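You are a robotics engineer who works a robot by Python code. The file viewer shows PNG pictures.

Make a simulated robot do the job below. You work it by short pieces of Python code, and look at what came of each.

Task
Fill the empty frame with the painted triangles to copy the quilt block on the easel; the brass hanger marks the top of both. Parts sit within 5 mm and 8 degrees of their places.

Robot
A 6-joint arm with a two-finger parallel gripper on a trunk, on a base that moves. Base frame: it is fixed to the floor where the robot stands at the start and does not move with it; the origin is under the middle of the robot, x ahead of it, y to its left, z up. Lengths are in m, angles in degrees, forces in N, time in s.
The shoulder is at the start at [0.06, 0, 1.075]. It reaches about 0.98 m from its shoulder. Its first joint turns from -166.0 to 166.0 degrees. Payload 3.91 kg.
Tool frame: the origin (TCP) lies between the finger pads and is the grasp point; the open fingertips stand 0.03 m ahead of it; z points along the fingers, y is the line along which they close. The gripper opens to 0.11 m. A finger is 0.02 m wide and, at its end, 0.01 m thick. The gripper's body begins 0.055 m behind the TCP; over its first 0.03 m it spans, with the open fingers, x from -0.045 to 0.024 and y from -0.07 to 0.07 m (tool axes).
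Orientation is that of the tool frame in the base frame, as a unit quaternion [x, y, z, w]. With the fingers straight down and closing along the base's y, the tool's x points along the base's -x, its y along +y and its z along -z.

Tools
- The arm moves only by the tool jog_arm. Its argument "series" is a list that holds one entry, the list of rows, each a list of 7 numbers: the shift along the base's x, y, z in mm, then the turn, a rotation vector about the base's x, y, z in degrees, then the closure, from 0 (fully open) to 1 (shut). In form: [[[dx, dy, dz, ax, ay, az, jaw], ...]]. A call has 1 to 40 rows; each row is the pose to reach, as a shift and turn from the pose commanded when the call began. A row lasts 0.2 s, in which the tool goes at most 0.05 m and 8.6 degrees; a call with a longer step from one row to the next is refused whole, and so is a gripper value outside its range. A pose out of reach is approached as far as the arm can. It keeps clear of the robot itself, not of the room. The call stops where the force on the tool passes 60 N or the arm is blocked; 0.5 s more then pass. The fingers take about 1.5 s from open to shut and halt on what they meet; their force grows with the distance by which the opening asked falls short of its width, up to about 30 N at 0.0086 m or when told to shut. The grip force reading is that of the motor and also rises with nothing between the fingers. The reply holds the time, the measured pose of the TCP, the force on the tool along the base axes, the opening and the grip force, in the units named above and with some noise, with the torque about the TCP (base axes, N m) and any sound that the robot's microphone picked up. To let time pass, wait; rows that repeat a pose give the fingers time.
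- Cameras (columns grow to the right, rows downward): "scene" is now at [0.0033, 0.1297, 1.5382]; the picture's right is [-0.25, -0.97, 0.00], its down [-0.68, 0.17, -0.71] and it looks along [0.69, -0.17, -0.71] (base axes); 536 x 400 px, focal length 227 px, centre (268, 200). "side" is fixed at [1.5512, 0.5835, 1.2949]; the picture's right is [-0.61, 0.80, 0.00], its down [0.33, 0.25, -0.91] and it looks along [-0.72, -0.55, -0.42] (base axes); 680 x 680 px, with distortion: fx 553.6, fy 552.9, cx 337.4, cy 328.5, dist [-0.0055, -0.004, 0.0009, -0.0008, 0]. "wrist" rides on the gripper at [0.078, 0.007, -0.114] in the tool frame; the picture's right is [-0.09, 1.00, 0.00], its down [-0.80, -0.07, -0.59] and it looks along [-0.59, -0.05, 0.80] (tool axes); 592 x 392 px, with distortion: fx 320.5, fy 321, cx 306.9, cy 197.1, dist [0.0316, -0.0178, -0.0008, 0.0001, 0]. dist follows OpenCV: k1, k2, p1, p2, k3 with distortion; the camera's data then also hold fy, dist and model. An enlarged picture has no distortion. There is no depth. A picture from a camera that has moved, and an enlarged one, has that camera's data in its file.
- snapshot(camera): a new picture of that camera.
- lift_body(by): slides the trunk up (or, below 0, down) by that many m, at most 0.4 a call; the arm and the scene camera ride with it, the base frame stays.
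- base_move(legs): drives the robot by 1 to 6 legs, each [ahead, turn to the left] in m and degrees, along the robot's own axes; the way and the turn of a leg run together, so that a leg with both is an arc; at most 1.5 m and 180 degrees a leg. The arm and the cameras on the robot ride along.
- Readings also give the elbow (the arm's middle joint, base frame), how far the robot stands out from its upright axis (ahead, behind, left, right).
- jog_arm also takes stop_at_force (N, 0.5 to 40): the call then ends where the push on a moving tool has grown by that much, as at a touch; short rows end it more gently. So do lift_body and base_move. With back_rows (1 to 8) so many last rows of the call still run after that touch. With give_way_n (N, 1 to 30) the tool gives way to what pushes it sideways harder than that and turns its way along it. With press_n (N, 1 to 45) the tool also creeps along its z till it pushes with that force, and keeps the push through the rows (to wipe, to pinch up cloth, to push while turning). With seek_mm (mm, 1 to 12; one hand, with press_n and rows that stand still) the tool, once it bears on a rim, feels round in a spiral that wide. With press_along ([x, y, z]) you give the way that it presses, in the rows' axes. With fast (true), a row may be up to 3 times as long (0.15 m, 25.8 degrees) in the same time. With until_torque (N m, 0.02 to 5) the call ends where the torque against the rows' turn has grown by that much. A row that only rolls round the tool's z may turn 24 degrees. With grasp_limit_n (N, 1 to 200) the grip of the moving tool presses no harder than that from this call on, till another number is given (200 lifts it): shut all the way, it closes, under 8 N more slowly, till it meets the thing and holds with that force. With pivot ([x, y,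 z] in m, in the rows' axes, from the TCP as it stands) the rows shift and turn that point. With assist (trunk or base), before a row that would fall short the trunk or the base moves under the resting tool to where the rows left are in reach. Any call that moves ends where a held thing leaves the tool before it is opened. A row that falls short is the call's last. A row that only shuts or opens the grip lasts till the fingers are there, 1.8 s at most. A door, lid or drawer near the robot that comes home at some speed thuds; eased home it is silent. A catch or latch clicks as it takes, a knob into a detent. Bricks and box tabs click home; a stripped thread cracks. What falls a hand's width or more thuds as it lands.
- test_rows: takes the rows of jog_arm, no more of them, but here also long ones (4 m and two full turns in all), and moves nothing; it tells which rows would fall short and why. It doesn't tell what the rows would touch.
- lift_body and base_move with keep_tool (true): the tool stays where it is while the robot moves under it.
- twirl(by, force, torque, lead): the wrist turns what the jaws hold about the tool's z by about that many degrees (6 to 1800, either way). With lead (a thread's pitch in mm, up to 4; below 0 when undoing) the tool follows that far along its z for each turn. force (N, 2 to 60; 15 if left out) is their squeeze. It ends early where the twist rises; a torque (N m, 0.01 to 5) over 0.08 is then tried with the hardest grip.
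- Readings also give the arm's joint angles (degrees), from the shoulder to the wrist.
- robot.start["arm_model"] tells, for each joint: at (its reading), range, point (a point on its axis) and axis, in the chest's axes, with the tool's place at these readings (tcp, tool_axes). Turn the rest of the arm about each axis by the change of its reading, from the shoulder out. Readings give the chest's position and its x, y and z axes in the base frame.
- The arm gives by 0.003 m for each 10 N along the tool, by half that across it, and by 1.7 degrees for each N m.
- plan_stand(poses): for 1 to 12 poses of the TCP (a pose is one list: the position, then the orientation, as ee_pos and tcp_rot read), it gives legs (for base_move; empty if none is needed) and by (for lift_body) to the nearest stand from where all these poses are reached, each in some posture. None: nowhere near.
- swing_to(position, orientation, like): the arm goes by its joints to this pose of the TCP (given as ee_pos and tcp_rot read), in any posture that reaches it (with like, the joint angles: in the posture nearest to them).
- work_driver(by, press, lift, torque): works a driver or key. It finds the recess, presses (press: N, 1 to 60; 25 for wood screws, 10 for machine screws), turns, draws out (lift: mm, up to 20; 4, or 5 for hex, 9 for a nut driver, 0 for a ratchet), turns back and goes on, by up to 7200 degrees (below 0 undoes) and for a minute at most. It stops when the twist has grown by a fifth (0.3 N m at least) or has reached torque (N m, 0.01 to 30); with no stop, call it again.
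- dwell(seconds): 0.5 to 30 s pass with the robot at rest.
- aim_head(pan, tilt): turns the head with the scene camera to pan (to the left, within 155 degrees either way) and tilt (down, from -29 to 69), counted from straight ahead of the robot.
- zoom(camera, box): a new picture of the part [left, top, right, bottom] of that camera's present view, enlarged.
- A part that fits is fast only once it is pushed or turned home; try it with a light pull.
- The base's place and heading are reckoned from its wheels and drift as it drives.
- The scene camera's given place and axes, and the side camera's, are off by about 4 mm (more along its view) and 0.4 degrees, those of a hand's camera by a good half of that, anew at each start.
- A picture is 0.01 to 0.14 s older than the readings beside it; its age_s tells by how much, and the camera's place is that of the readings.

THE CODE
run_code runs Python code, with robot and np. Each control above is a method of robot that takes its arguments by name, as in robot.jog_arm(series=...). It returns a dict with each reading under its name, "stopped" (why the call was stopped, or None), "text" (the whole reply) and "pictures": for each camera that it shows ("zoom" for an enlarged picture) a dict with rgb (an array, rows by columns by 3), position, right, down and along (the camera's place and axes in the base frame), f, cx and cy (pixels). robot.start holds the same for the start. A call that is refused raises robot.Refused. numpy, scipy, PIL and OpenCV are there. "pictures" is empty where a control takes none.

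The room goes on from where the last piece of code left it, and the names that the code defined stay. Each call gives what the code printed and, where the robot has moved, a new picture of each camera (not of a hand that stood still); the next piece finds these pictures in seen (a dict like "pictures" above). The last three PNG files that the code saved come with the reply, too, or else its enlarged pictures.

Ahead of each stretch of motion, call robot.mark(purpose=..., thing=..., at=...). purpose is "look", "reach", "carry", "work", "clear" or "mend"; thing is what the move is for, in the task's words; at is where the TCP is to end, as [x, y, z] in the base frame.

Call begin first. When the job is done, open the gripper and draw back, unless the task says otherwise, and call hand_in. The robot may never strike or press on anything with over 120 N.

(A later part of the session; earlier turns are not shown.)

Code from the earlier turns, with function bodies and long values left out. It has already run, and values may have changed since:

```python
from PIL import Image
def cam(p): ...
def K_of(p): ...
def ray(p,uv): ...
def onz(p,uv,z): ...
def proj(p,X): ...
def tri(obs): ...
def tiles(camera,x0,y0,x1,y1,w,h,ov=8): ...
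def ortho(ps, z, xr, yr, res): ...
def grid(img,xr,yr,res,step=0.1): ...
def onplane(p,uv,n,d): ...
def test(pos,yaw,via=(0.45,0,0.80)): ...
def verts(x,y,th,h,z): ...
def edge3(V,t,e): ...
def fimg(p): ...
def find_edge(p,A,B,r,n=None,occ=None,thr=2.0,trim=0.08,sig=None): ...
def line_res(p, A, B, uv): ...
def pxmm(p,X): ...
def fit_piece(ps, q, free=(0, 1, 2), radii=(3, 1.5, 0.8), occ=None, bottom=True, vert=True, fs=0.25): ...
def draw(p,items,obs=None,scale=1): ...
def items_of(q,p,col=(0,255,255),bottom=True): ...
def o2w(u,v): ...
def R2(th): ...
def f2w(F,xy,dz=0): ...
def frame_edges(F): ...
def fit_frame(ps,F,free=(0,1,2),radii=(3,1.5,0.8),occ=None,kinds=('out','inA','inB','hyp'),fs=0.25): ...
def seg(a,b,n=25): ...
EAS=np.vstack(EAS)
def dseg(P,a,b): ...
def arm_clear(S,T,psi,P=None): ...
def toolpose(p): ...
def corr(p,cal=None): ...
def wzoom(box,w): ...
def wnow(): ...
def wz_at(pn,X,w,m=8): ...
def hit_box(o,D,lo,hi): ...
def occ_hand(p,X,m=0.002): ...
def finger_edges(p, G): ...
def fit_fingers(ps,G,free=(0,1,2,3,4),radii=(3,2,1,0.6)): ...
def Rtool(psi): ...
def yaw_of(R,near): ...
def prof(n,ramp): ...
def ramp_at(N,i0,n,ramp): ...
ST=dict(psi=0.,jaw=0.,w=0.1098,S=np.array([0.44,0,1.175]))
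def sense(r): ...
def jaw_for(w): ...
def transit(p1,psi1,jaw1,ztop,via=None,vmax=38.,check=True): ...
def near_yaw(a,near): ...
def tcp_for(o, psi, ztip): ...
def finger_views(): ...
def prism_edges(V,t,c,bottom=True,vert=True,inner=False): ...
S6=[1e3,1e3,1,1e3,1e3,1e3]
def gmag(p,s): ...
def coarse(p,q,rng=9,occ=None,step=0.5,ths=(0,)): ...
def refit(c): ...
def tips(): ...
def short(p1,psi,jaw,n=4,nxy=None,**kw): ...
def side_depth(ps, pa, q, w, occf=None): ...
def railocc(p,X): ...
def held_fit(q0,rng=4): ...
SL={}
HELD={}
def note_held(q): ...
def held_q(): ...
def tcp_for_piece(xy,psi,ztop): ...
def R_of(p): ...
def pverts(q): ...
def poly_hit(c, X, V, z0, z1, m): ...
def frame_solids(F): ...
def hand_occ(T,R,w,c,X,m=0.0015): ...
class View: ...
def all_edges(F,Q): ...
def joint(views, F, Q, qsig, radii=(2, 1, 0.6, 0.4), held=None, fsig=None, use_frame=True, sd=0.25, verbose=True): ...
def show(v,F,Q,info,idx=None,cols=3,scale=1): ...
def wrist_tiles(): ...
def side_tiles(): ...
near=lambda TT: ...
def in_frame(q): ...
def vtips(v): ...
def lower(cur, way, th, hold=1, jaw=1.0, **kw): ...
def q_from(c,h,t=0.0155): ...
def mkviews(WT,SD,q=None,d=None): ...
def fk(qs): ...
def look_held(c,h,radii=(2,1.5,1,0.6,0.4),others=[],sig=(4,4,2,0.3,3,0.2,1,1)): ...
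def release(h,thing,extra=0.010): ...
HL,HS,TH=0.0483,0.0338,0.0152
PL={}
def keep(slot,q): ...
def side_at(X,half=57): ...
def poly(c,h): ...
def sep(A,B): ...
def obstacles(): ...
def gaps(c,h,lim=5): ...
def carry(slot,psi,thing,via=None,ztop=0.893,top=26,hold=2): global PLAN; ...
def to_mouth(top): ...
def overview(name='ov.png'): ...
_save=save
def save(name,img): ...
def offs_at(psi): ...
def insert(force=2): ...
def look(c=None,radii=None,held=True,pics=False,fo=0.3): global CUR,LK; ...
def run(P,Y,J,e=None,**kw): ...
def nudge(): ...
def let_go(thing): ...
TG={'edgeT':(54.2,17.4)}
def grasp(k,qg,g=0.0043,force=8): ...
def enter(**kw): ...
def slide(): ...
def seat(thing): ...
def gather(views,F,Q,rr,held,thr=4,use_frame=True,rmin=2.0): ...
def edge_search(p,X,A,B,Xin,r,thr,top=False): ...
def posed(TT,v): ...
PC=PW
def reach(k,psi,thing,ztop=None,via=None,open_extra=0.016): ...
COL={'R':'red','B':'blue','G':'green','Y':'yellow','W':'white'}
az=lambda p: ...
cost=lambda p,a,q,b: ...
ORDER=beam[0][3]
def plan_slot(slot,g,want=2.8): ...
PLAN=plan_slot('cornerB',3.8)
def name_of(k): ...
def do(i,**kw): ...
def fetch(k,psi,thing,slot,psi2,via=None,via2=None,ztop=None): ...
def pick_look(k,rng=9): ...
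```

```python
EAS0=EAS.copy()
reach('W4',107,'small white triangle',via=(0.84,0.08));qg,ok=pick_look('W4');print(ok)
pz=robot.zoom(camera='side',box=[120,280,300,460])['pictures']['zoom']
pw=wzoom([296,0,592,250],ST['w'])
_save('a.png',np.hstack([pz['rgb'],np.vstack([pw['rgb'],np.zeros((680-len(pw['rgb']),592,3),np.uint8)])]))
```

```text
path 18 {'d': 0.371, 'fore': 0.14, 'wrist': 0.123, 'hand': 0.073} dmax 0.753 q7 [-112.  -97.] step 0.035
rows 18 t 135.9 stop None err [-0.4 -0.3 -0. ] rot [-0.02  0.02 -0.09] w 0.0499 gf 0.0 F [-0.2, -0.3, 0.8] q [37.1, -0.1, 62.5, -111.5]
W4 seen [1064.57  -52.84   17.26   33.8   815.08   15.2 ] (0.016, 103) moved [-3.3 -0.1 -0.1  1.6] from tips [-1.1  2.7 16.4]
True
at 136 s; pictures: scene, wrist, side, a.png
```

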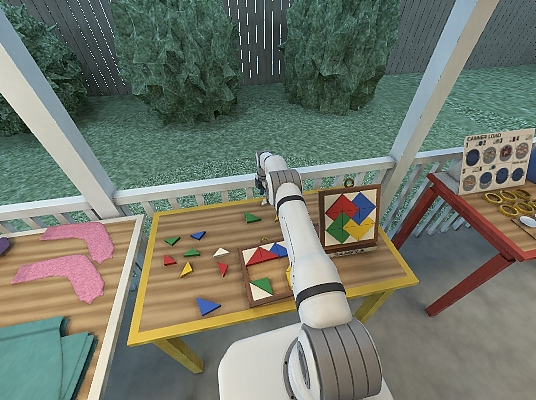

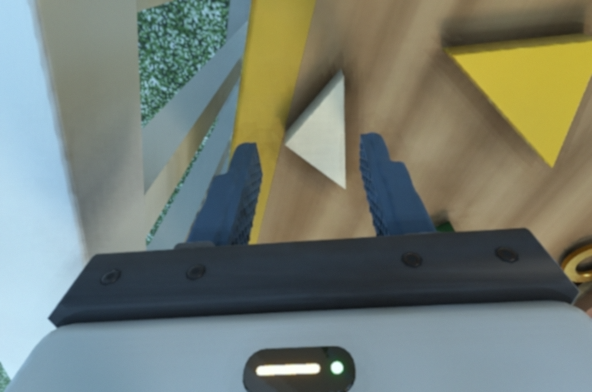

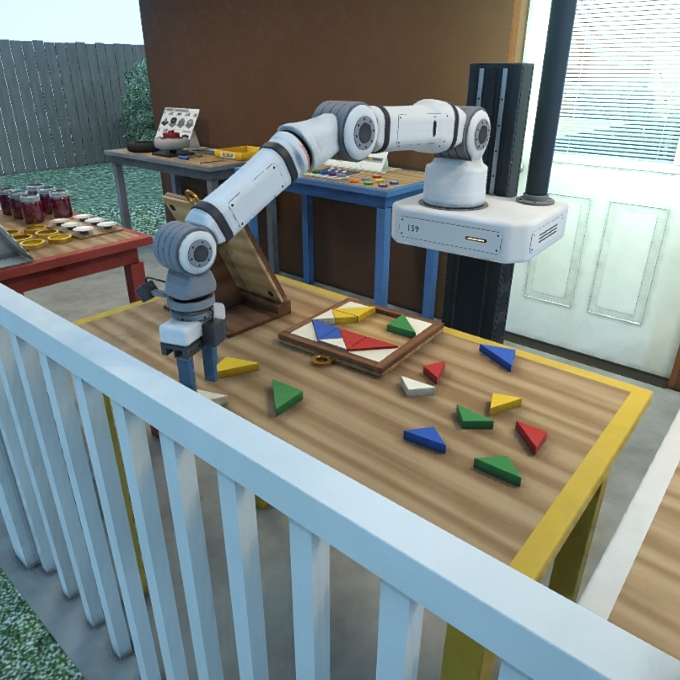

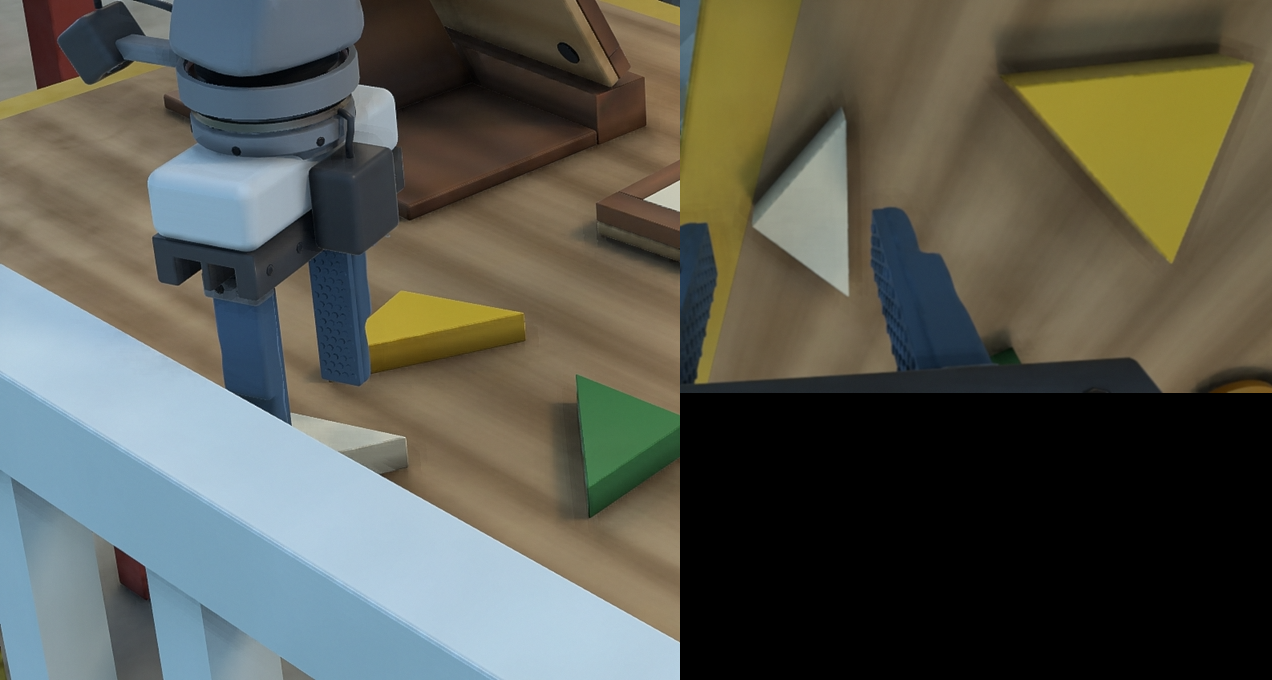

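```python
def hover_ok():
    n0=[int(((LK['info']['oj']==0)&(LK['info']['vi']==v)).sum()) for v in(0,1)]
    return n0[0]>45 and n0[1]>20 and np.abs(LK['d']-HELD['d']*1e3).max()<1.5 and np.abs(LK['raw'][6:]).max()<1.5
r,ok=grasp('W4',qg)
if ok:
    carry('whiteL',1,'small white triangle',ztop=0.890,hold=1);look();del PC['W4'];overview()
    if hover_ok():seat('small white triangle')
```

```text
rows 6 t 138.9 stop None err [ 2.  -0.7 -0.7] rot [-0.18  0.24 -0.13] w 0.0333 gf 8.0 F [-0.4, -0.8, 0.3] q [36.4, -0.1, 61.5, -111.4]
piece [1066.4778  -53.6317   17.1505   33.8     815.1038   15.2   ] (0.01, 77) in hand (tool x,y,z) [ 0.05 -0.05 -4.98] ang 0.02
whiteL target [-0.  88.5] {'cornerT': 1.93, 'cornerL': 2.89, 'wc0': 1.56, 'rim1': 0.3, 'wc1': 1.56} entry [-0.3 86.7] clear 2.04 release top 5.7
path 19 {'d': 0.392, 'fore': 0.15, 'wrist': 0.164, 'hand': 0.118} dmax 0.754 q7 [-111.   12.] step 0.031
rows 20 t 143.2 stop None err [-1.3 -0.   1.6] rot [ 0.07 -0.13  0.13] w 0.0333 gf 8.3 F [0.9, -0.3, -1.1] q [130.4, 0.2, 6.3, 11.9]
[-13.3, 43.2, 0.0, 130.4, 0.2, 6.3, 11.9]
 at [  0.43  87.89 -89.82  26.55] se [0.24 0.19 0.29 0.19] n [67, 55] med [0.1, 0.08] vx [-1.6  1.9  3.2 -0.1  0.1 -0.1] side [-0.07 -0.01  0.03] z 26.55 tilt [-0.48  0.11] in hand [-0.44  0.05 -3.97] tips z 22.58 gaps {'cornerT': 1.45, 'cornerL': 2.73, 'wc0': 1.65, 'rim1': 0.81, 'wc1': 2.33} others {}
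rows 4 t 144.2 stop None err [ 0.7  0.2 -1.3] rot [ 0.11 -0.13  0.18] w 0.0333 gf 8.2 F [0.1, -0.1, 0.2] q [129.6, 0.4, 3.8, 11.3]
 at [ -0.44  86.   -90.08   5.48] se [0.22 0.18 0.45 0.22] n [78, 46] med [0.07, 0.09] vx [-2.4  1.2  3.7 -0.1  0.  -0.1] side [-0.04 -0.    0.03] z 5.48 tilt [-0.31 -0.44] in hand [-0.43 -0.08 -4.05] tips z 1.43 gaps {'cornerT': 2.36, 'cornerL': 1.86, 'rim1': 2.75, 'wc1': 3.0} others {}
rows 2 t 145.0 stop None err [-0.1  0.6  2.4] rot [ 0.06  0.05 -0.09] w 0.0333 gf 8.2 F [-0.8, -2.2, -1.3] q [129.4, 0.0, 4.2, 12.2]
 at [  0.21  88.51 -90.13   6.66] se [0.22 0.18 0.41 0.21] n [81, 46] med [0.08, 0.09] vx [-1.9  0.6  2.1 -0.1  0.  -0.1] side [-0.06 -0.01  0.03] z 6.66 tilt [-0.39 -0.09] in hand [-0.38 -0.1  -4.16] tips z 2.5 gaps {'cornerT': 1.83, 'cornerL': 3.07, 'wc0': 1.42, 'rim1': 0.21, 'wc1': 1.67} others {}
 off target [0.21 0.01] dz 0.96
rows 1 t 145.5 stop None err [ 0.7  0.8 -1.2] rot [0.03 0.01 0.09] w 0.0432 gf 0.1 F [-0.2, 0.3, -0.5] q [129.3, -0.1, 4.3, 12.4]
 at [  0.3   88.02 -89.92   5.01] se [0.21 0.14 0.34 0.18] n [109, 60] med [0.09, 0.09] vx [-2.2  1.   3.3 -0.1  0.1 -0.2] side [-0.07 -0.02  0.03] z 5.09 tilt [-0.29  0.07] in hand [-0.08 -1.65 -2.66] tips z 2.43 gaps {'cornerT': 1.63, 'cornerL': 2.7, 'wc0': 1.67, 'rim1': 0.73, 'wc1': 2.13} others {}
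 shift on release (to apex, along) [0.49 0.09] from nominal [0.3  0.52]
seated True
at 146 s; pictures: scene, wrist, side, ov.png
```

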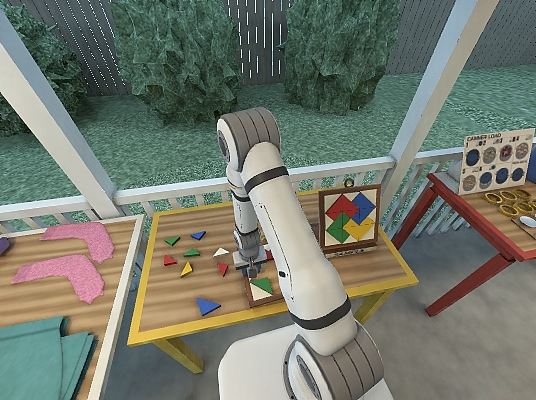

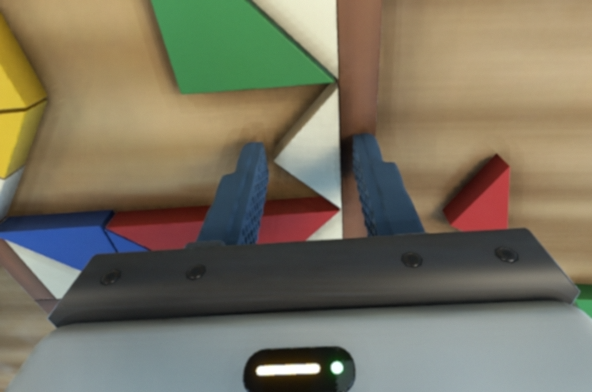

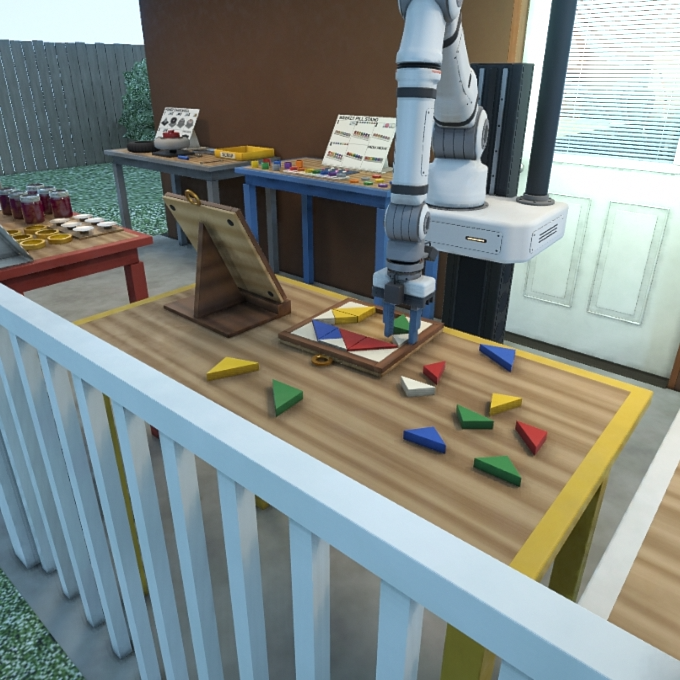

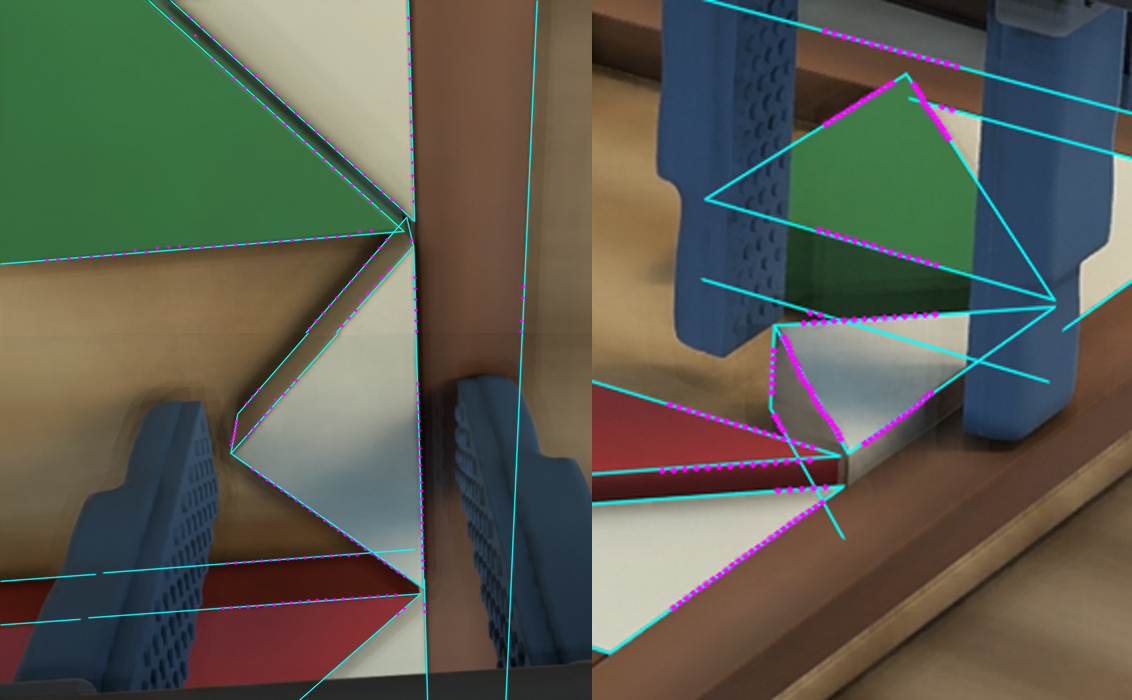

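```python
TG['whiteB']=(88.25,0)
if do(4):
    _save('first.png',np.array(Image.open('ov.png'))[::2,::2]);do(5)
```

```text
path 16 {'d': 0.391, 'fore': 0.269, 'wrist': 0.252, 'hand': 0.206} dmax 0.662 q7 [-6. 12.] step 0.035
rows 16 t 149.2 stop None err [-0.7 -1.  -0.7] rot [ 0.2   0.26 -0.07] w 0.0501 gf 0.0 F [1.2, 0.1, 0.0] q [73.5, 0.4, 42.3, -6.1]
RS1 seen [833.67 412.36 134.72  33.8  814.3   15.2 ] (0.033, 105) moved [-1.3 -2.1 -0.1  0.8] from tips [ 1.1 -0.5 16.5]
rows 6 t 151.7 stop None err [ 0.7 -0.8  0.3] rot [ 0.11 -0.18 -0.03] w 0.0334 gf 8.3 F [0.4, -0.2, 0.8] q [72.9, 0.0, 40.8, -5.8]
piece [834.8741 412.0958 134.8055  33.8    814.1198  15.2   ] (0.037, 87) in hand (tool x,y,z) [-0.63  0.04 -3.84] ang 0.12
smallL target [18.5 71. ] {'cornerT': 0.31, 'edgeT': 2.81, 'whiteL': 0.99, 'wc0': 0.85, 'rim1': 0.9} entry [16.1 66.1] clear 2.75 release top 9.5
path 16 {'d': 0.402, 'fore': 0.246, 'wrist': 0.229, 'hand': 0.17} dmax 0.663 q7 [-81.  -6.] step 0.036
rows 17 t 155.5 stop None err [ 0.1 -0.4 -0.4] rot [ 0.07  0.2  -0.11] w 0.0334 gf 8.0 F [-0.5, 0.2, -0.6] q [128.4, 0.8, 8.2, -81.9]
[-9.8, 43.6, 0.0, 128.4, 0.8, 8.2, -81.9]
 at [  15.21   67.69 -179.88   25.94] se [0.21 0.19 0.34 0.24] n [71, 89] med [0.05, 0.09] vx [ 0.8  0.7  3.8 -0.  -0.2  0. ] side [-0.04 -0.03  0.01] z 25.94 tilt [0.02 0.2 ] in hand [-0.85  0.1  -3.58] tips z 22.36 gaps {'whiteL': 1.08} others {}
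rows 5 t 156.8 stop None err [-1.5  2.5  0.8] rot [ 0.07  0.25 -0.02] w 0.0334 gf 8.1 F [-0.2, -1.2, -1.1] q [127.5, 1.0, 6.6, -82.2]
 at [  16.29   66.66 -180.11   10.17] se [0.2  0.22 0.34 0.31] n [72, 46] med [0.06, 0.09] vx [ 2.5 -1.2  3.  -0.  -0.2  0.1] side [-0.05 -0.03  0.01] z 10.17 tilt [ 0.26 -0.06] in hand [-0.7   0.11 -3.73] tips z 6.44 gaps {'cornerT': 2.43, 'edgeT': 3.49, 'whiteL': 2.67} others {}
rows 3 t 157.6 stop None err [ 0.8 -2.   0.5] rot [ 0.07  0.15 -0.01] w 0.0334 gf 8.2 F [0.1, 0.8, 0.3] q [127.0, 0.8, 6.9, -81.7]
 at [  18.6    69.78 -179.92    9.82] se [0.2  0.24 0.36 0.3 ] n [64, 45] med [0.06, 0.09] vx [ 1.8 -0.5  2.7 -0.  -0.1  0.1] side [-0.03 -0.02  0.02] z 9.82 tilt [0.09 0.29] in hand [-0.76  0.11 -3.88] tips z 5.94 gaps {'cornerT': 0.31, 'edgeT': 1.69, 'whiteL': 2.34, 'wc0': 1.66, 'rim1': 2.1} others {}
 off target [ 0.1  -1.22] dz 0.28
seated False
at 158 s; pictures: scene, wrist, side, ov.png
```

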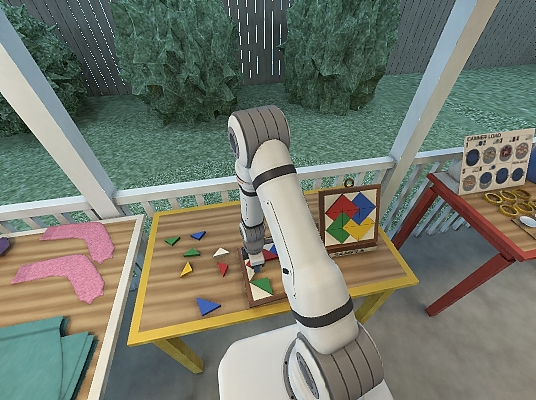

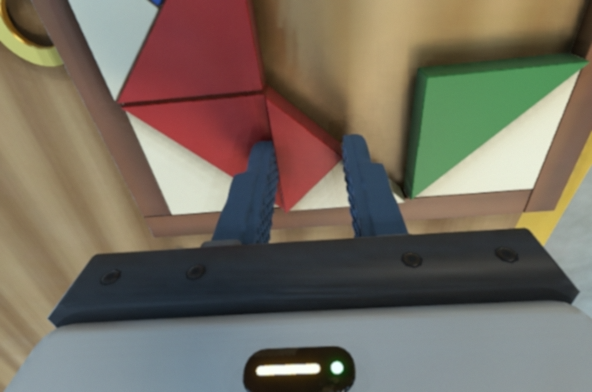

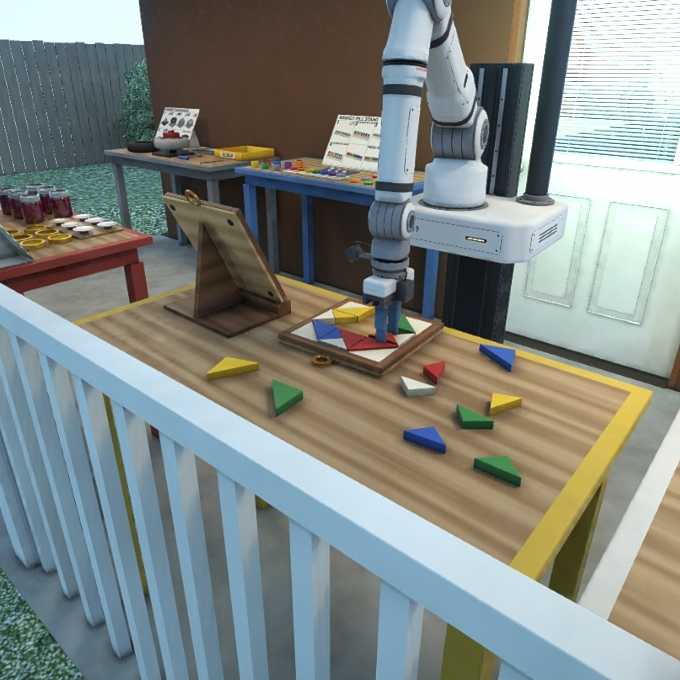

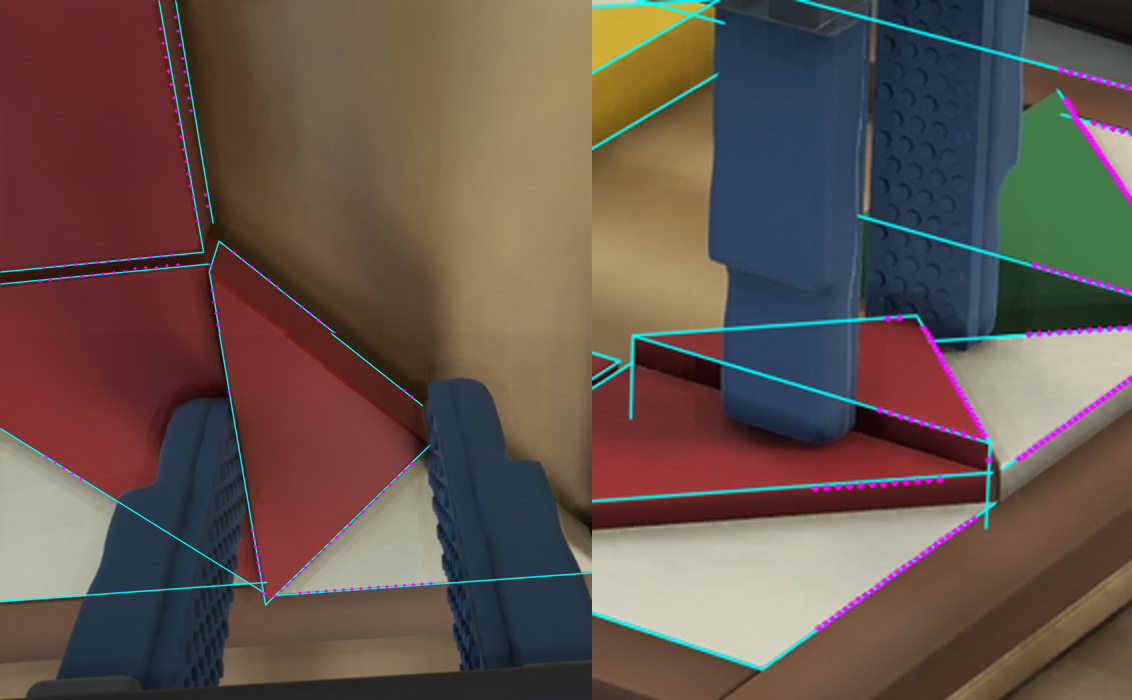

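```python
ok=let_go('small red triangle');overview();print(ok)
def slide():
    t,zr=PLAN['tgt'],PLAN['zr'];c=CUR;fs=(0.3,0.75,1) if np.linalg.norm(t-c[:2])>3 else(0.5,1)
    lower(CUR,[(*(c[:2]+(t-c[:2])*f),c[3]+(zr-c[3])*f) for f in fs],PLAN['th'],hold=0);look([*t,PLAN['th'],zr],fo=0.6)
    err=CUR[:2]-t;print(' off target',np.round(err,2),'dz',round(CUR[3]-zr,2))
    return np.abs(err).max()<1.3 and -0.8<CUR[3]-zr<1.6 and np.abs(LK['raw'][6:]).max()<2
if ok:
    _save('first.png',np.array(Image.open('ov.png'))[::2,::2]);do(5)
```

```text
rows 1 t 158.2 stop None err [ 0.1 -0.  -0. ] rot [ 0.06  0.14 -0.  ] w 0.044 gf 0.1 F [-1.3, -0.6, 0.8] q [127.0, 0.7, 6.8, -81.6]
 at [  18.04   70.6  -181.27    5.  ] se [0.18 0.21 0.38 0.27] n [116, 38] med [0.06, 0.1] vx [ 1.5 -0.5  2.8  0.  -0.2  0.1] side [-0.02  0.    0.02] z 5.0 tilt [ 0.09 -0.44] in hand [-1.53  0.53  1.04] tips z 6.04 gaps {'cornerT': 0.78, 'edgeT': 2.57, 'whiteL': 0.95, 'wc0': 1.19, 'rim1': 1.68} others {'cornerT': [0.54, -0.27, -0.19]}
 shift on release (to apex, along) [ 0.56 -0.82] from nominal [0.54 0.6 ]
True
path 11 {'d': 0.404, 'fore': 0.246, 'wrist': 0.229, 'hand': 0.17} dmax 0.549 q7 [-81. -70.] step 0.034
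rows 11 t 160.9 stop None err [-0.3 -0.2 -1.1] rot [ 0.07  0.27 -0.07] w 0.0507 gf 0.1 F [-0.4, -0.2, 0.8] q [100.6, 0.5, 26.0, -70.7]
W3 seen [824.29 197.96   1.95  33.8  815.15  15.2 ] (0.017, 104) moved [-2.1 -1.4  0.3  1.7] from tips [ 1.2  1.6 15.2]
rows 6 t 163.4 stop None err [ 0.7  2.2 -0.3] rot [0.15 0.42 0.13] w 0.0334 gf 7.3 F [-0.4, 0.2, -1.5] q [99.9, 0.5, 24.5, -71.2]
piece [824.9426 199.7329   2.0741  33.8    814.7626  15.2   ] (0.014, 78) in hand (tool x,y,z) [ 0.56 -0.14 -4.18] ang -0.0
whiteB target [-88.25  -0.  ] {'cornerB': 2.69, 'cornerL': 1.63, 'wc1': 1.73, 'rim2': 0.55, 'wc2': 1.73} entry [-86.65  -0.5 ] clear 2.13 release top 5.3
path 14 {'d': 0.299, 'fore': 0.234, 'wrist': 0.217, 'hand': 0.165} dmax 0.551 q7 [-91. -70.] step 0.037
rows 15 t 166.8 stop None err [ 1.8 -1.1 -1.4] rot [-0.13  0.11  0.24] w 0.0334 gf 6.8 F [-0.5, 0.4, 0.6] q [145.3, 0.8, -6.8, -92.5]
[0.4, 41.7, 0.0, 145.3, 0.8, -6.8, -92.5]
 at [-85.82  -1.21  -0.15  25.1 ] se [0.19 0.23 0.35 0.28] n [69, 53] med [0.13, 0.09] vx [ 0.4 -0.8  5.3 -0.  -0.1 -0.1] side [0.01 0.01 0.03] z 25.1 tilt [-0.03  0.03] in hand [ 0.01 -0.29 -2.69] tips z 22.41 gaps {'cornerB': 1.52, 'cornerL': 2.87, 'rim2': 2.88, 'wc2': 2.56} others {}
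rows 4 t 168.1 stop None err [-3.1  0.3  3.5] rot [-0.1   0.23 -0.19] w 0.0334 gf 6.5 F [0.3, -0.1, 0.0] q [144.6, 0.5, -9.7, -92.1]
 at [-88.09  -0.44  -0.03   7.46] se [0.21 0.27 0.39 0.28] n [65, 36] med [0.09, 0.09] vx [ 2.3 -0.8  2.2  0.  -0.4 -0.1] side [-0.02 -0.01  0.03] z 7.46 tilt [-0.24 -0.29] in hand [ 0.29 -0.16 -3.56] tips z 3.89 gaps {'cornerB': 2.26, 'cornerL': 2.19, 'wc1': 2.16, 'rim2': 0.69, 'wc2': 1.53} others {}
rows 2 t 168.7 stop None err [ 0.7  0.1 -1.2] rot [-0.12  0.25  0.01] w 0.0334 gf 6.7 F [1.3, 0.5, 0.4] q [144.6, 0.5, -10.1, -92.1]
 at [-88.67  -0.17  -0.14   5.7 ] se [0.2  0.25 0.45 0.27] n [83, 37] med [0.09, 0.09] vx [ 1.2 -1.5  4.  -0.1 -0.3 -0.1] side [-0.02 -0.01  0.03] z 5.7 tilt [-0.26 -0.49] in hand [-0.13 -0.21 -2.86] tips z 2.84 gaps {'cornerB': 2.53, 'cornerL': 2.05, 'wc1': 1.59, 'rim2': 0.04, 'wc2': 1.28} others {}
 off target [-0.42 -0.17] dz -0.0
rows 1 t 169.5 stop None err [ 0.  -0.  -0.4] rot [-0.13  0.25 -0.02] w 0.0444 gf 0.1 F [-0.4, 0.1, 0.2] q [144.6, 0.5, -10.1, -92.1]
 at [-88.48  -0.36   0.17   5.  ] se [0.17 0.24 0.37 0.22] n [106, 45] med [0.07, 0.09] vx [ 1.5 -1.3  3.6  0.  -0.4 -0.1] side [-0.02 -0.01  0.03] z 5.03 tilt [-0.21  0.02] in hand [ 0.18 -0.11 -3.07] tips z 1.94 gaps {'cornerB': 2.3, 'cornerL': 2.26, 'wc1': 1.79, 'rim2': 0.22, 'wc2': 1.35} others {}
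 shift on release (to apex, along) [ 0.19 -0.18] from nominal [-0.98 -0.36]
seated True
at 170 s; pictures: scene, wrist, side, first.png, ov.png
```

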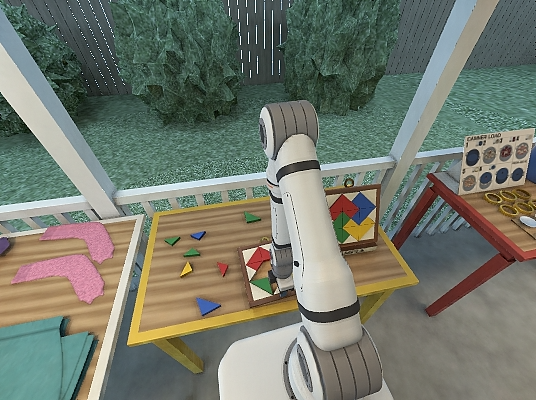

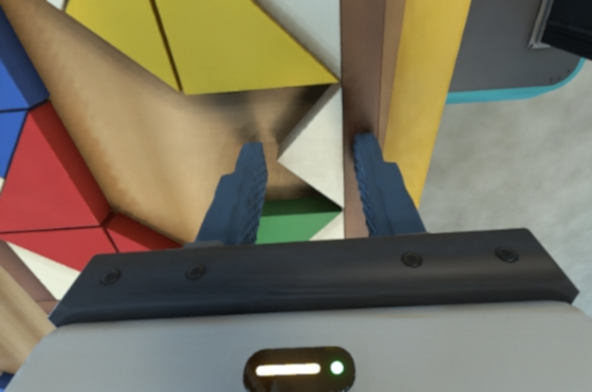

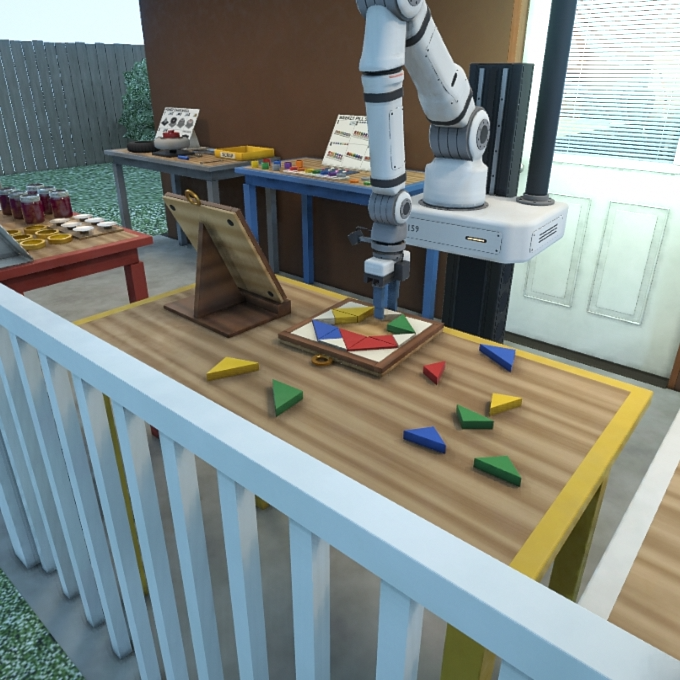

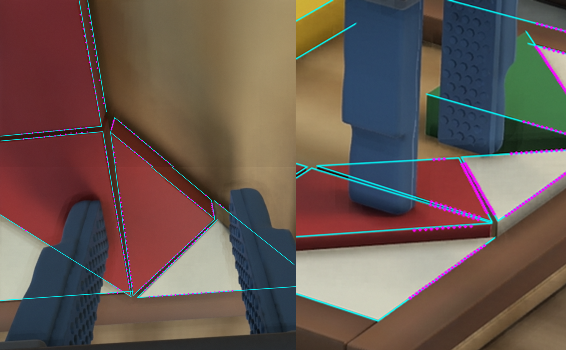

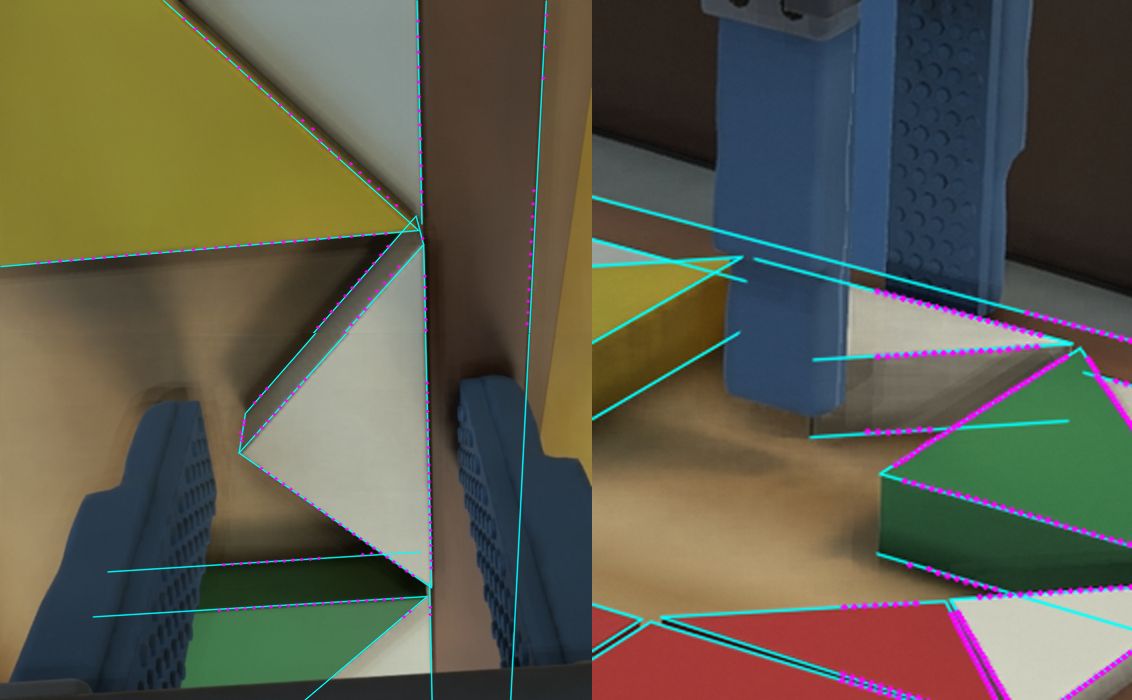

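```python
do(6)
```

```text
path 17 {'d': 0.296, 'fore': 0.23, 'wrist': 0.213, 'hand': 0.161} dmax 0.625 q7 [-92. -52.] step 0.036
rows 17 t 173.3 stop None err [ 0.5 -0.5  1.1] rot [-0.14  0.22  0.04] w 0.0511 gf 0.2 F [0.5, 0.0, -0.1] q [83.2, 0.2, 37.1, -51.9]
GS2 seen [855.29 315.34  -7.61  33.8  814.02  15.2 ] (0.045, 104) moved [-0.3 -0.9  0.2  0.8] from tips [ 0.5  0.7 18.3]
rows 6 t 175.7 stop None err [-1.1 -0.7 -3.8] rot [ 0.09 -0.12 -0.1 ] w 0.0333 gf 7.8 F [1.1, -0.5, 0.4] q [82.7, 0.1, 34.7, -51.8]
piece [854.3621 315.5002  -7.408   33.8    813.0816  15.2   ] (0.04, 79) in hand (tool x,y,z) [-0.82 -0.01 -7.13] ang 0.31
GRIP ODD
CHECK HOVER
at 176 s; pictures: scene, wrist, side, a.png
```

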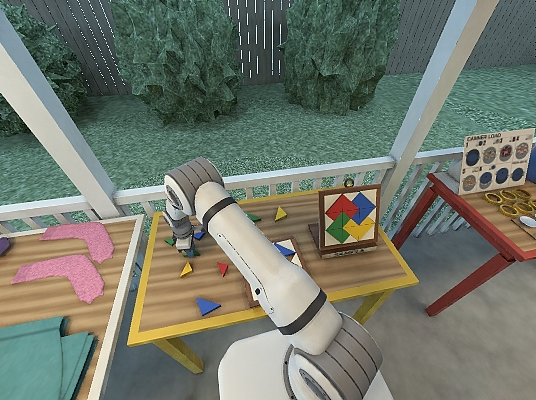

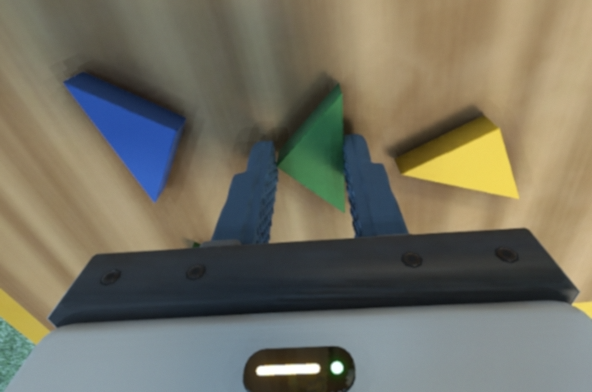

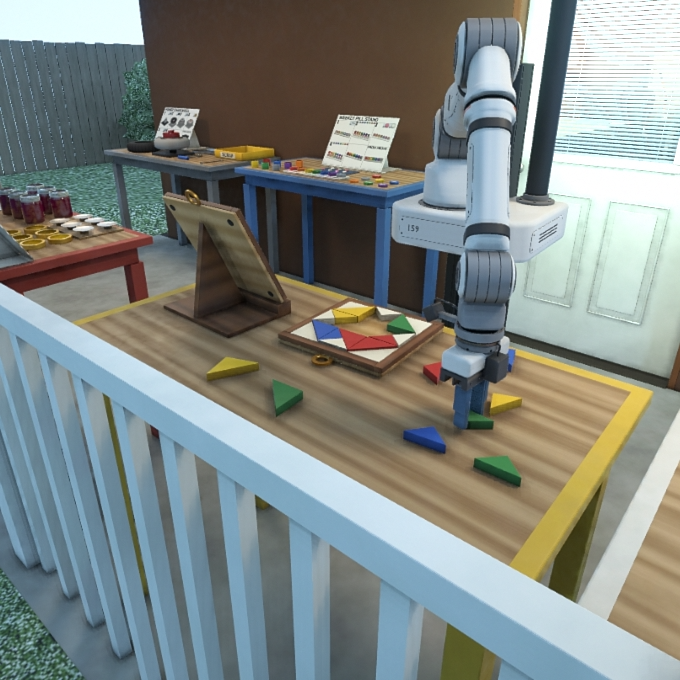

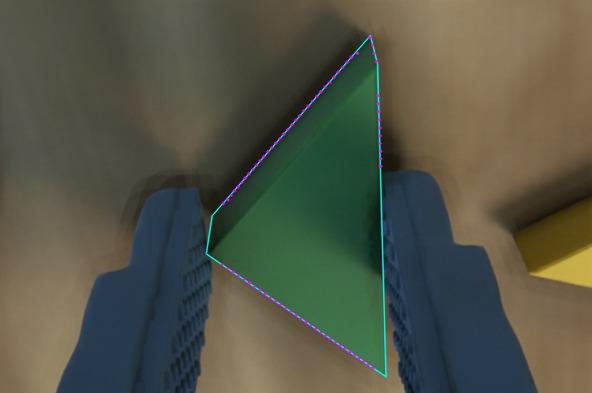

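```python
carry('smallB',1,'small green triangle',ztop=0.893,hold=1);look();del PC['GS2'];overview()
g=max(-LK['d'][2]+0.3,-HELD['d'][2]*1e3-0.6);PLAN['zr']=5+g+0.7;print(g,hover_ok())
if hover_ok():seat('small green triangle')
```

```text
smallB target [-71.   18.2] {'cornerL': 0.31, 'whiteB': 1.55, 'wc1': 1.06, 'rim2': 0.9} entry [-66.7  15.7] clear 2.81 release top 12.8
path 16 {'d': 0.317, 'fore': 0.233, 'wrist': 0.216, 'hand': 0.159} dmax 0.627 q7 [-52.   2.] step 0.037
rows 17 t 179.3 stop None err [ 1.9 -0.1  1.8] rot [ 0.16  0.04 -0.01] w 0.0333 gf 8.0 F [0.5, 0.1, -1.2] q [142.1, -1.6, -3.9, 3.3]
[-2.6, 42.0, 0.0, 142.1, -1.6, -3.9, 3.3]
 at [-65.04  15.66 -90.07  27.22] se [0.22 0.2  0.31 0.19] n [68, 51] med [0.07, 0.09] vx [-3.1  1.1  3.4 -0.1 -0.   0.1] side [-0.04 -0.03  0.03] z 27.22 tilt [-0.09  0.28] in hand [-0.92  0.02 -6.62] tips z 20.6 gaps {'cornerL': 2.85} others {}
6.917692546610134 True
rows 5 t 180.6 stop None err [ 1.1 -1.2 -0.2] rot [ 0.09  0.06 -0.02] w 0.0333 gf 7.8 F [0.5, 0.0, -0.3] q [141.6, -1.0, -6.0, 2.7]
 at [-66.58  15.45 -90.13  13.34] se [0.32 0.22 0.36 0.2 ] n [45, 38] med [0.08, 0.09] vx [-4.2  2.   3.9 -0.   0.  -0. ] side [-0.03 -0.03  0.03] z 13.34 tilt [-0.26  0.36] in hand [-0.97  0.07 -6.58] tips z 6.77 gaps {'cornerL': 3.08, 'whiteB': 2.8} others {}
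rows 3 t 181.5 stop None err [-2.6  0.1 -1.3] rot [-0.02  0.09 -0.17] w 0.0333 gf 7.8 F [0.6, -0.4, -0.6] q [142.4, -0.8, -6.9, 3.0]
 at [-71.37  17.99 -90.02  12.81] se [0.36 0.23 0.37 0.2 ] n [40, 39] med [0.09, 0.09] vx [-2.   1.7  5.4  0.1 -0.   0. ] side [-0.02 -0.01  0.03] z 12.81 tilt [-0.18  0.28] in hand [-1.03  0.08 -6.57] tips z 6.24 gaps {'cornerL': 0.54, 'whiteB': 1.7, 'wc1': 0.94, 'rim2': 0.54} others {'whiteB': [-0.38, -0.3, 0.07]}
 off target [-0.37 -0.21] dz 0.19
rows 1 t 182.3 stop None err [ 0.1  0.1 -0.2] rot [-0.02  0.1   0.  ] w 0.0432 gf 0.1 F [1.0, 0.2, 0.7] q [142.3, -0.7, -6.9, 2.9]
 at [-70.5   16.88 -90.74   5.02] se [0.2  0.15 0.35 0.17] n [79, 70] med [0.09, 0.09] vx [-2.1  1.8  5.4  0.1 -0.   0. ] side [-0.01 -0.01  0.03] z 5.26 tilt [0.02 0.7 ] in hand [-1.87 -1.19  0.82] tips z 6.09 gaps {'cornerL': 1.4, 'whiteB': 1.51, 'wc1': 2.2, 'rim2': 1.63} others {}
 shift on release (to apex, along) [1.12 0.88] from nominal [-0.5  -0.62]
seated True
at 182 s; pictures: scene, wrist, side, ov.png
```

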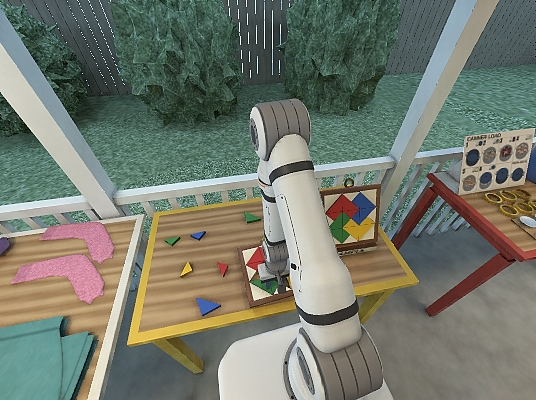

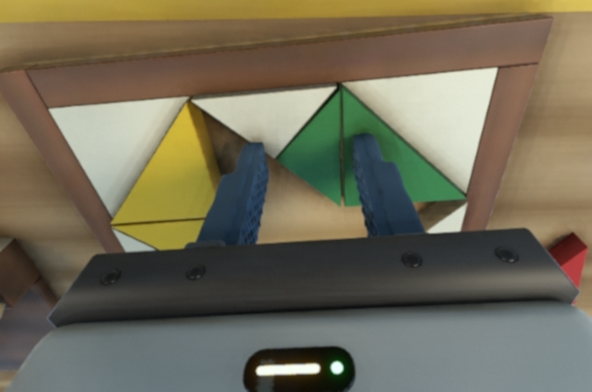

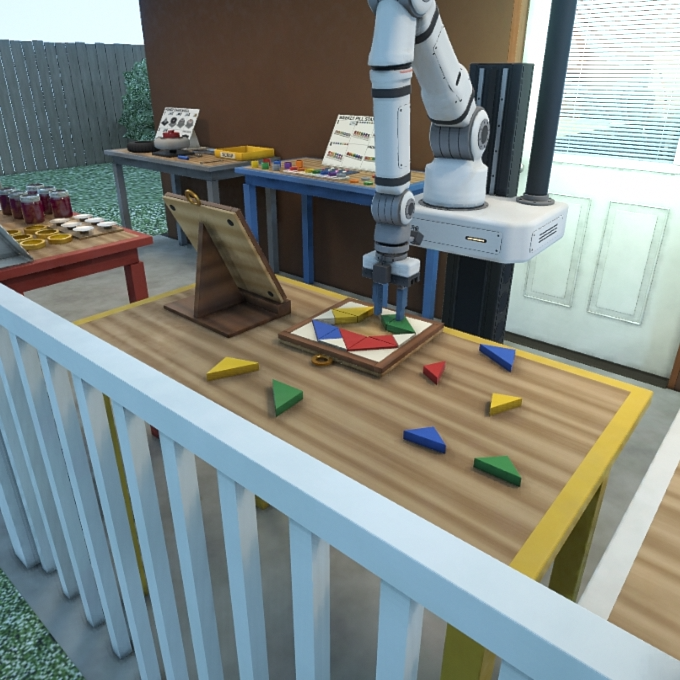

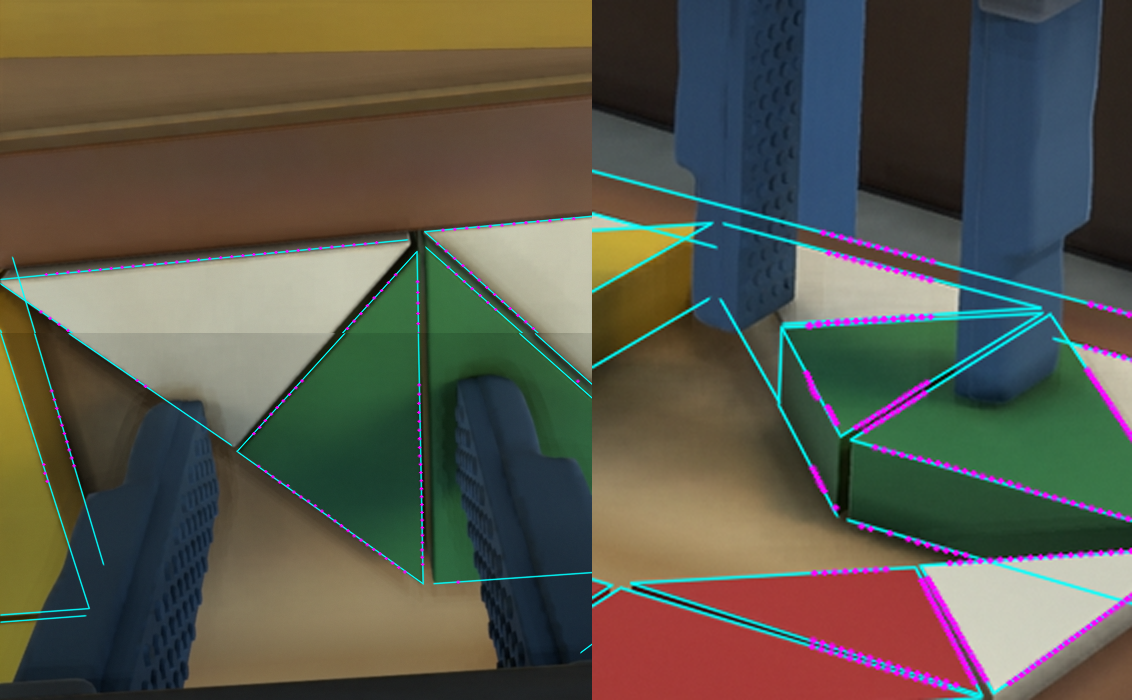

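```python
def grasp(k,qg,g=0.0044,force=8):
    psi=ST['psi']+((qg[2]-90-ST['psi']+90)%180-90);p1=tcp_for(qg,psi,qg[4]-0.002);p0=ST['T']
    u=prof(4,2);v=ramp_at(4,0,3,1.5)
    P=np.c_[p0[:2]+v[:,None]*(p1[:2]-p0[:2]),p0[2]+u*(p1[2]-p0[2])];j0=ST['jaw'];j1=jaw_for(qg[3]+0.008)
    run(P,ST['psi']+v*(psi-ST['psi']),[j0]*4)
    X=tips();q,pa,obs=held_fit(np.r_[X[:2],qg[2],qg[3],X[2]+0.002,TH],rng=3)
    d=np.clip(np.r_[q[:2],q[4]-g+0.0003]-X,-0.004,0.004);p0=ST['T']
    r=run([p0+0.6*d,p0+d,p0+d],[ST['psi']]*3,[(j0+j1)/2,j1,1.0],grasp_limit_n=force)
    X=tips();q,pa,obs=held_fit(np.r_[X[:2],qg[2],qg[3],X[2]+g,TH],rng=3);note_held(q)
    save('held.png',draw(pa,items_of(q,pa),obs,1))
    return r,abs(r['gripper_width']-qg[3])<0.0015 and 0.003<-HELD['d'][2]<0.0072
for k in PL:print(k,np.round(in_frame(PL[k])[:2]-SL[k]['o']*1e3,2),round((in_frame(PL[k])[2]-SL[k]['th']+180)%360-180,2))
for s in('edgeR','edgeB','edgeL'):
    TG[s]=(54.0,17.3);plan_slot(s,4.4)
```

```text
cornerR [-0.13 -0.9 ] 0.37
whiteT [ 1.03 -0.01] -0.14
cornerT [1.15 0.7 ] 0.12
smallT [ 1.29 -0.53] 0.17
edgeT [ 1.4  -0.09] 0.37
cornerB [-0.81 -1.03] 0.07
cornerL [-0.84  0.09] -0.11
whiteR [ 0.87 -1.05] 0.17
smallR [ 0.18 -1.32] 0.29
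whiteL [0.13 0.72] 0.02
smallL [0.54 0.6 ] -1.27
whiteB [-1.46 -0.9 ] 0.29
smallB [-0.5  -0.62] -0.74
edgeR target [ 17.3 -54. ] {'cornerR': 0.81, 'smallT': 3.17, 'edgeT': 2.99, 'cornerB': 2.33, 'whiteR': -0.16, 'smallR': 0.57, 'rim3': 0.47, 'wc3': 1.32} entry [ 15.8 -49. ] clear 2.31 release top 10.1
edgeB target [-54.  -17.3] {'cornerB': 2.05, 'cornerL': 1.55, 'smallR': 3.22, 'whiteB': 0.04, 'smallB': -0.73, 'rim2': 0.47, 'wc2': 1.32} entry [-49.1 -16.9] clear 2.45 release top 10.1
edgeL target [-17.3  54. ] {'cornerT': 2.68, 'edgeT': 2.76, 'cornerL': 1.79, 'whiteL': 0.41, 'smallL': -0.15, 'rim1': 0.47, 'wc1': 1.32} entry [-16.8  50. ] clear 2.29 release top 10.1
at 182 s; pictures: none, as the robot has not moved
```

```python
TG['edgeB']=(54.0,17.8);TG['edgeL']=(54.0,17.5)
do(7)
```

```text
path 14 {'d': 0.31, 'fore': 0.235, 'wrist': 0.218, 'hand': 0.161} dmax 0.409 q7 [-16.   2.] step 0.032
rows 14 t 185.4 stop None err [1.1 1.6 1.8] rot [0.03 0.11 0.12] w 0.0643 gf 0.1 F [0.2, -1.1, 0.2] q [127.2, 0.7, 7.8, -17.2]
BL1 seen [610.52 274.73 150.23  48.3  814.88  15.2 ] (0.05, 110) moved [-0.8 -0.9  0.   1.6] from tips [ 3.1  0.3 18.2]
rows 4 t 186.5 stop None err [-0.3  0.1  0.6] rot [0.08 0.11 0.13] w 0.0643 gf 0.0 F [0.5, 0.1, 0.9] q [126.7, 1.1, 5.1, -17.7]
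piece [610.3968 274.2135 150.3089  48.3    815.2515  15.2   ] (0.036, 113) in hand (tool x,y,z) [ 0.41 -0.53 -1.75] ang -0.06
rows 3 t 188.0 stop None err [-0.5  0.8 -0.9] rot [ 0.    0.01 -0.13] w 0.0481 gf 5.6 F [-0.1, -0.4, -0.4] q [126.7, 1.1, 4.9, -17.8]
piece [610.1675 275.3161 150.2477  48.3    814.2016  15.2   ] (0.032, 94) in hand (tool x,y,z) [-0.44  0.01 -3.92] ang 0.01
edgeR target [ 17.3 -54. ] {'cornerR': 0.81, 'smallT': 3.17, 'edgeT': 2.99, 'cornerB': 2.33, 'whiteR': -0.16, 'smallR': 0.57, 'rim3': 0.47, 'wc3': 1.32} entry [ 15.8 -49. ] clear 2.31 release top 9.6
path 19 {'d': 0.363, 'fore': 0.141, 'wrist': 0.124, 'hand': 0.099} dmax 0.412 q7 [-16.  37.] step 0.026
rows 20 t 192.2 stop None err [ 0.7 -0.1  1.6] rot [0.19 0.19 0.15] w 0.048 gf 4.6 F [0.1, 0.7, -0.7] q [128.3, 0.8, 8.3, 35.7]
[7.2, 43.5, 0.0, 128.3, 0.8, 8.3, 35.7]
 at [ 17.09 -49.59  45.19  26.39] se [0.19 0.19 0.25 0.16] n [101, 141] med [0.06, 0.1] vx [-2.3  3.2  3.1 -0.1  0.1 -0. ] side [-0.08 -0.06  0.04] z 26.39 tilt [-0.19 -0.07] in hand [-0.64  0.02 -3.08] tips z 23.32 gaps {'cornerR': 1.0, 'smallT': 3.48, 'edgeT': 2.98, 'whiteR': 2.98} others {}
rows 4 t 193.4 stop None err [-1.2 -1.4  0.3] rot [0.12 0.04 0.22] w 0.048 gf 5.2 F [-0.1, -0.2, -0.6] q [127.9, 1.0, 6.3, 35.5]
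 at [ 15.39 -49.57  45.24  10.69] se [0.17 0.19 0.23 0.16] n [102, 102] med [0.04, 0.09] vx [-1.5  4.   3.2 -0.1  0.2 -0. ] side [-0.09 -0.06  0.05] z 10.69 tilt [ 0.15 -0.24] in hand [-0.62 -0.02 -3.28] tips z 7.41 gaps {'cornerR': 2.67, 'cornerB': 2.6, 'whiteR': 1.83, 'smallR': 2.36} others {}
rows 3 t 194.2 stop None err [-0.4  1.  -0.8] rot [ 0.26  0.04 -0.21] w 0.048 gf 5.2 F [0.5, 2.6, 1.3] q [127.5, 1.4, 6.4, 34.8]
 at [ 16.44 -53.81  44.87   9.22] se [0.19 0.19 0.24 0.16] n [96, 98] med [0.05, 0.09] vx [-2.   3.1  3.6 -0.1  0.2  0. ] side [-0.09 -0.06  0.05] z 9.22 tilt [ 0.11 -0.12] in hand [-0.54  0.02 -3.3 ] tips z 5.93 gaps {'cornerR': 1.48, 'cornerB': 1.4, 'whiteR': -0.54, 'smallR': 0.06, 'rim3': 0.63, 'wc3': 2.31} others {}
 off target [-0.86  0.19] dz -0.39
rows 1 t 194.7 stop None err [ 0.1 -0.  -0.1] rot [0.26 0.05 0.  ] w 0.0582 gf 0.1 F [-0.3, 0.3, 0.7] q [127.5, 1.4, 6.4, 34.8]
 at [ 17.4  -52.83  44.58   5.03] se [0.16 0.17 0.22 0.16] n [156, 103] med [0.06, 0.1] vx [-1.9  3.2  3.6 -0.1  0.2  0. ] side [-0.05 -0.05  0.05] z 5.12 tilt [-0.81  0.1 ] in hand [-0.37  1.32  0.82] tips z 5.92 gaps {'cornerR': 0.44, 'smallT': 3.15, 'edgeT': 2.48, 'cornerB': 2.54, 'whiteR': 1.02, 'smallR': 1.32, 'rim3': 1.51, 'wc3': 2.2} others {'whiteR': [-0.46, -0.09, -0.09]}
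 shift on release (to apex, along) [1.37 0.01] from nominal [-0.1  -0.33]
seated True
at 195 s; pictures: scene, wrist, side, ov.png
```

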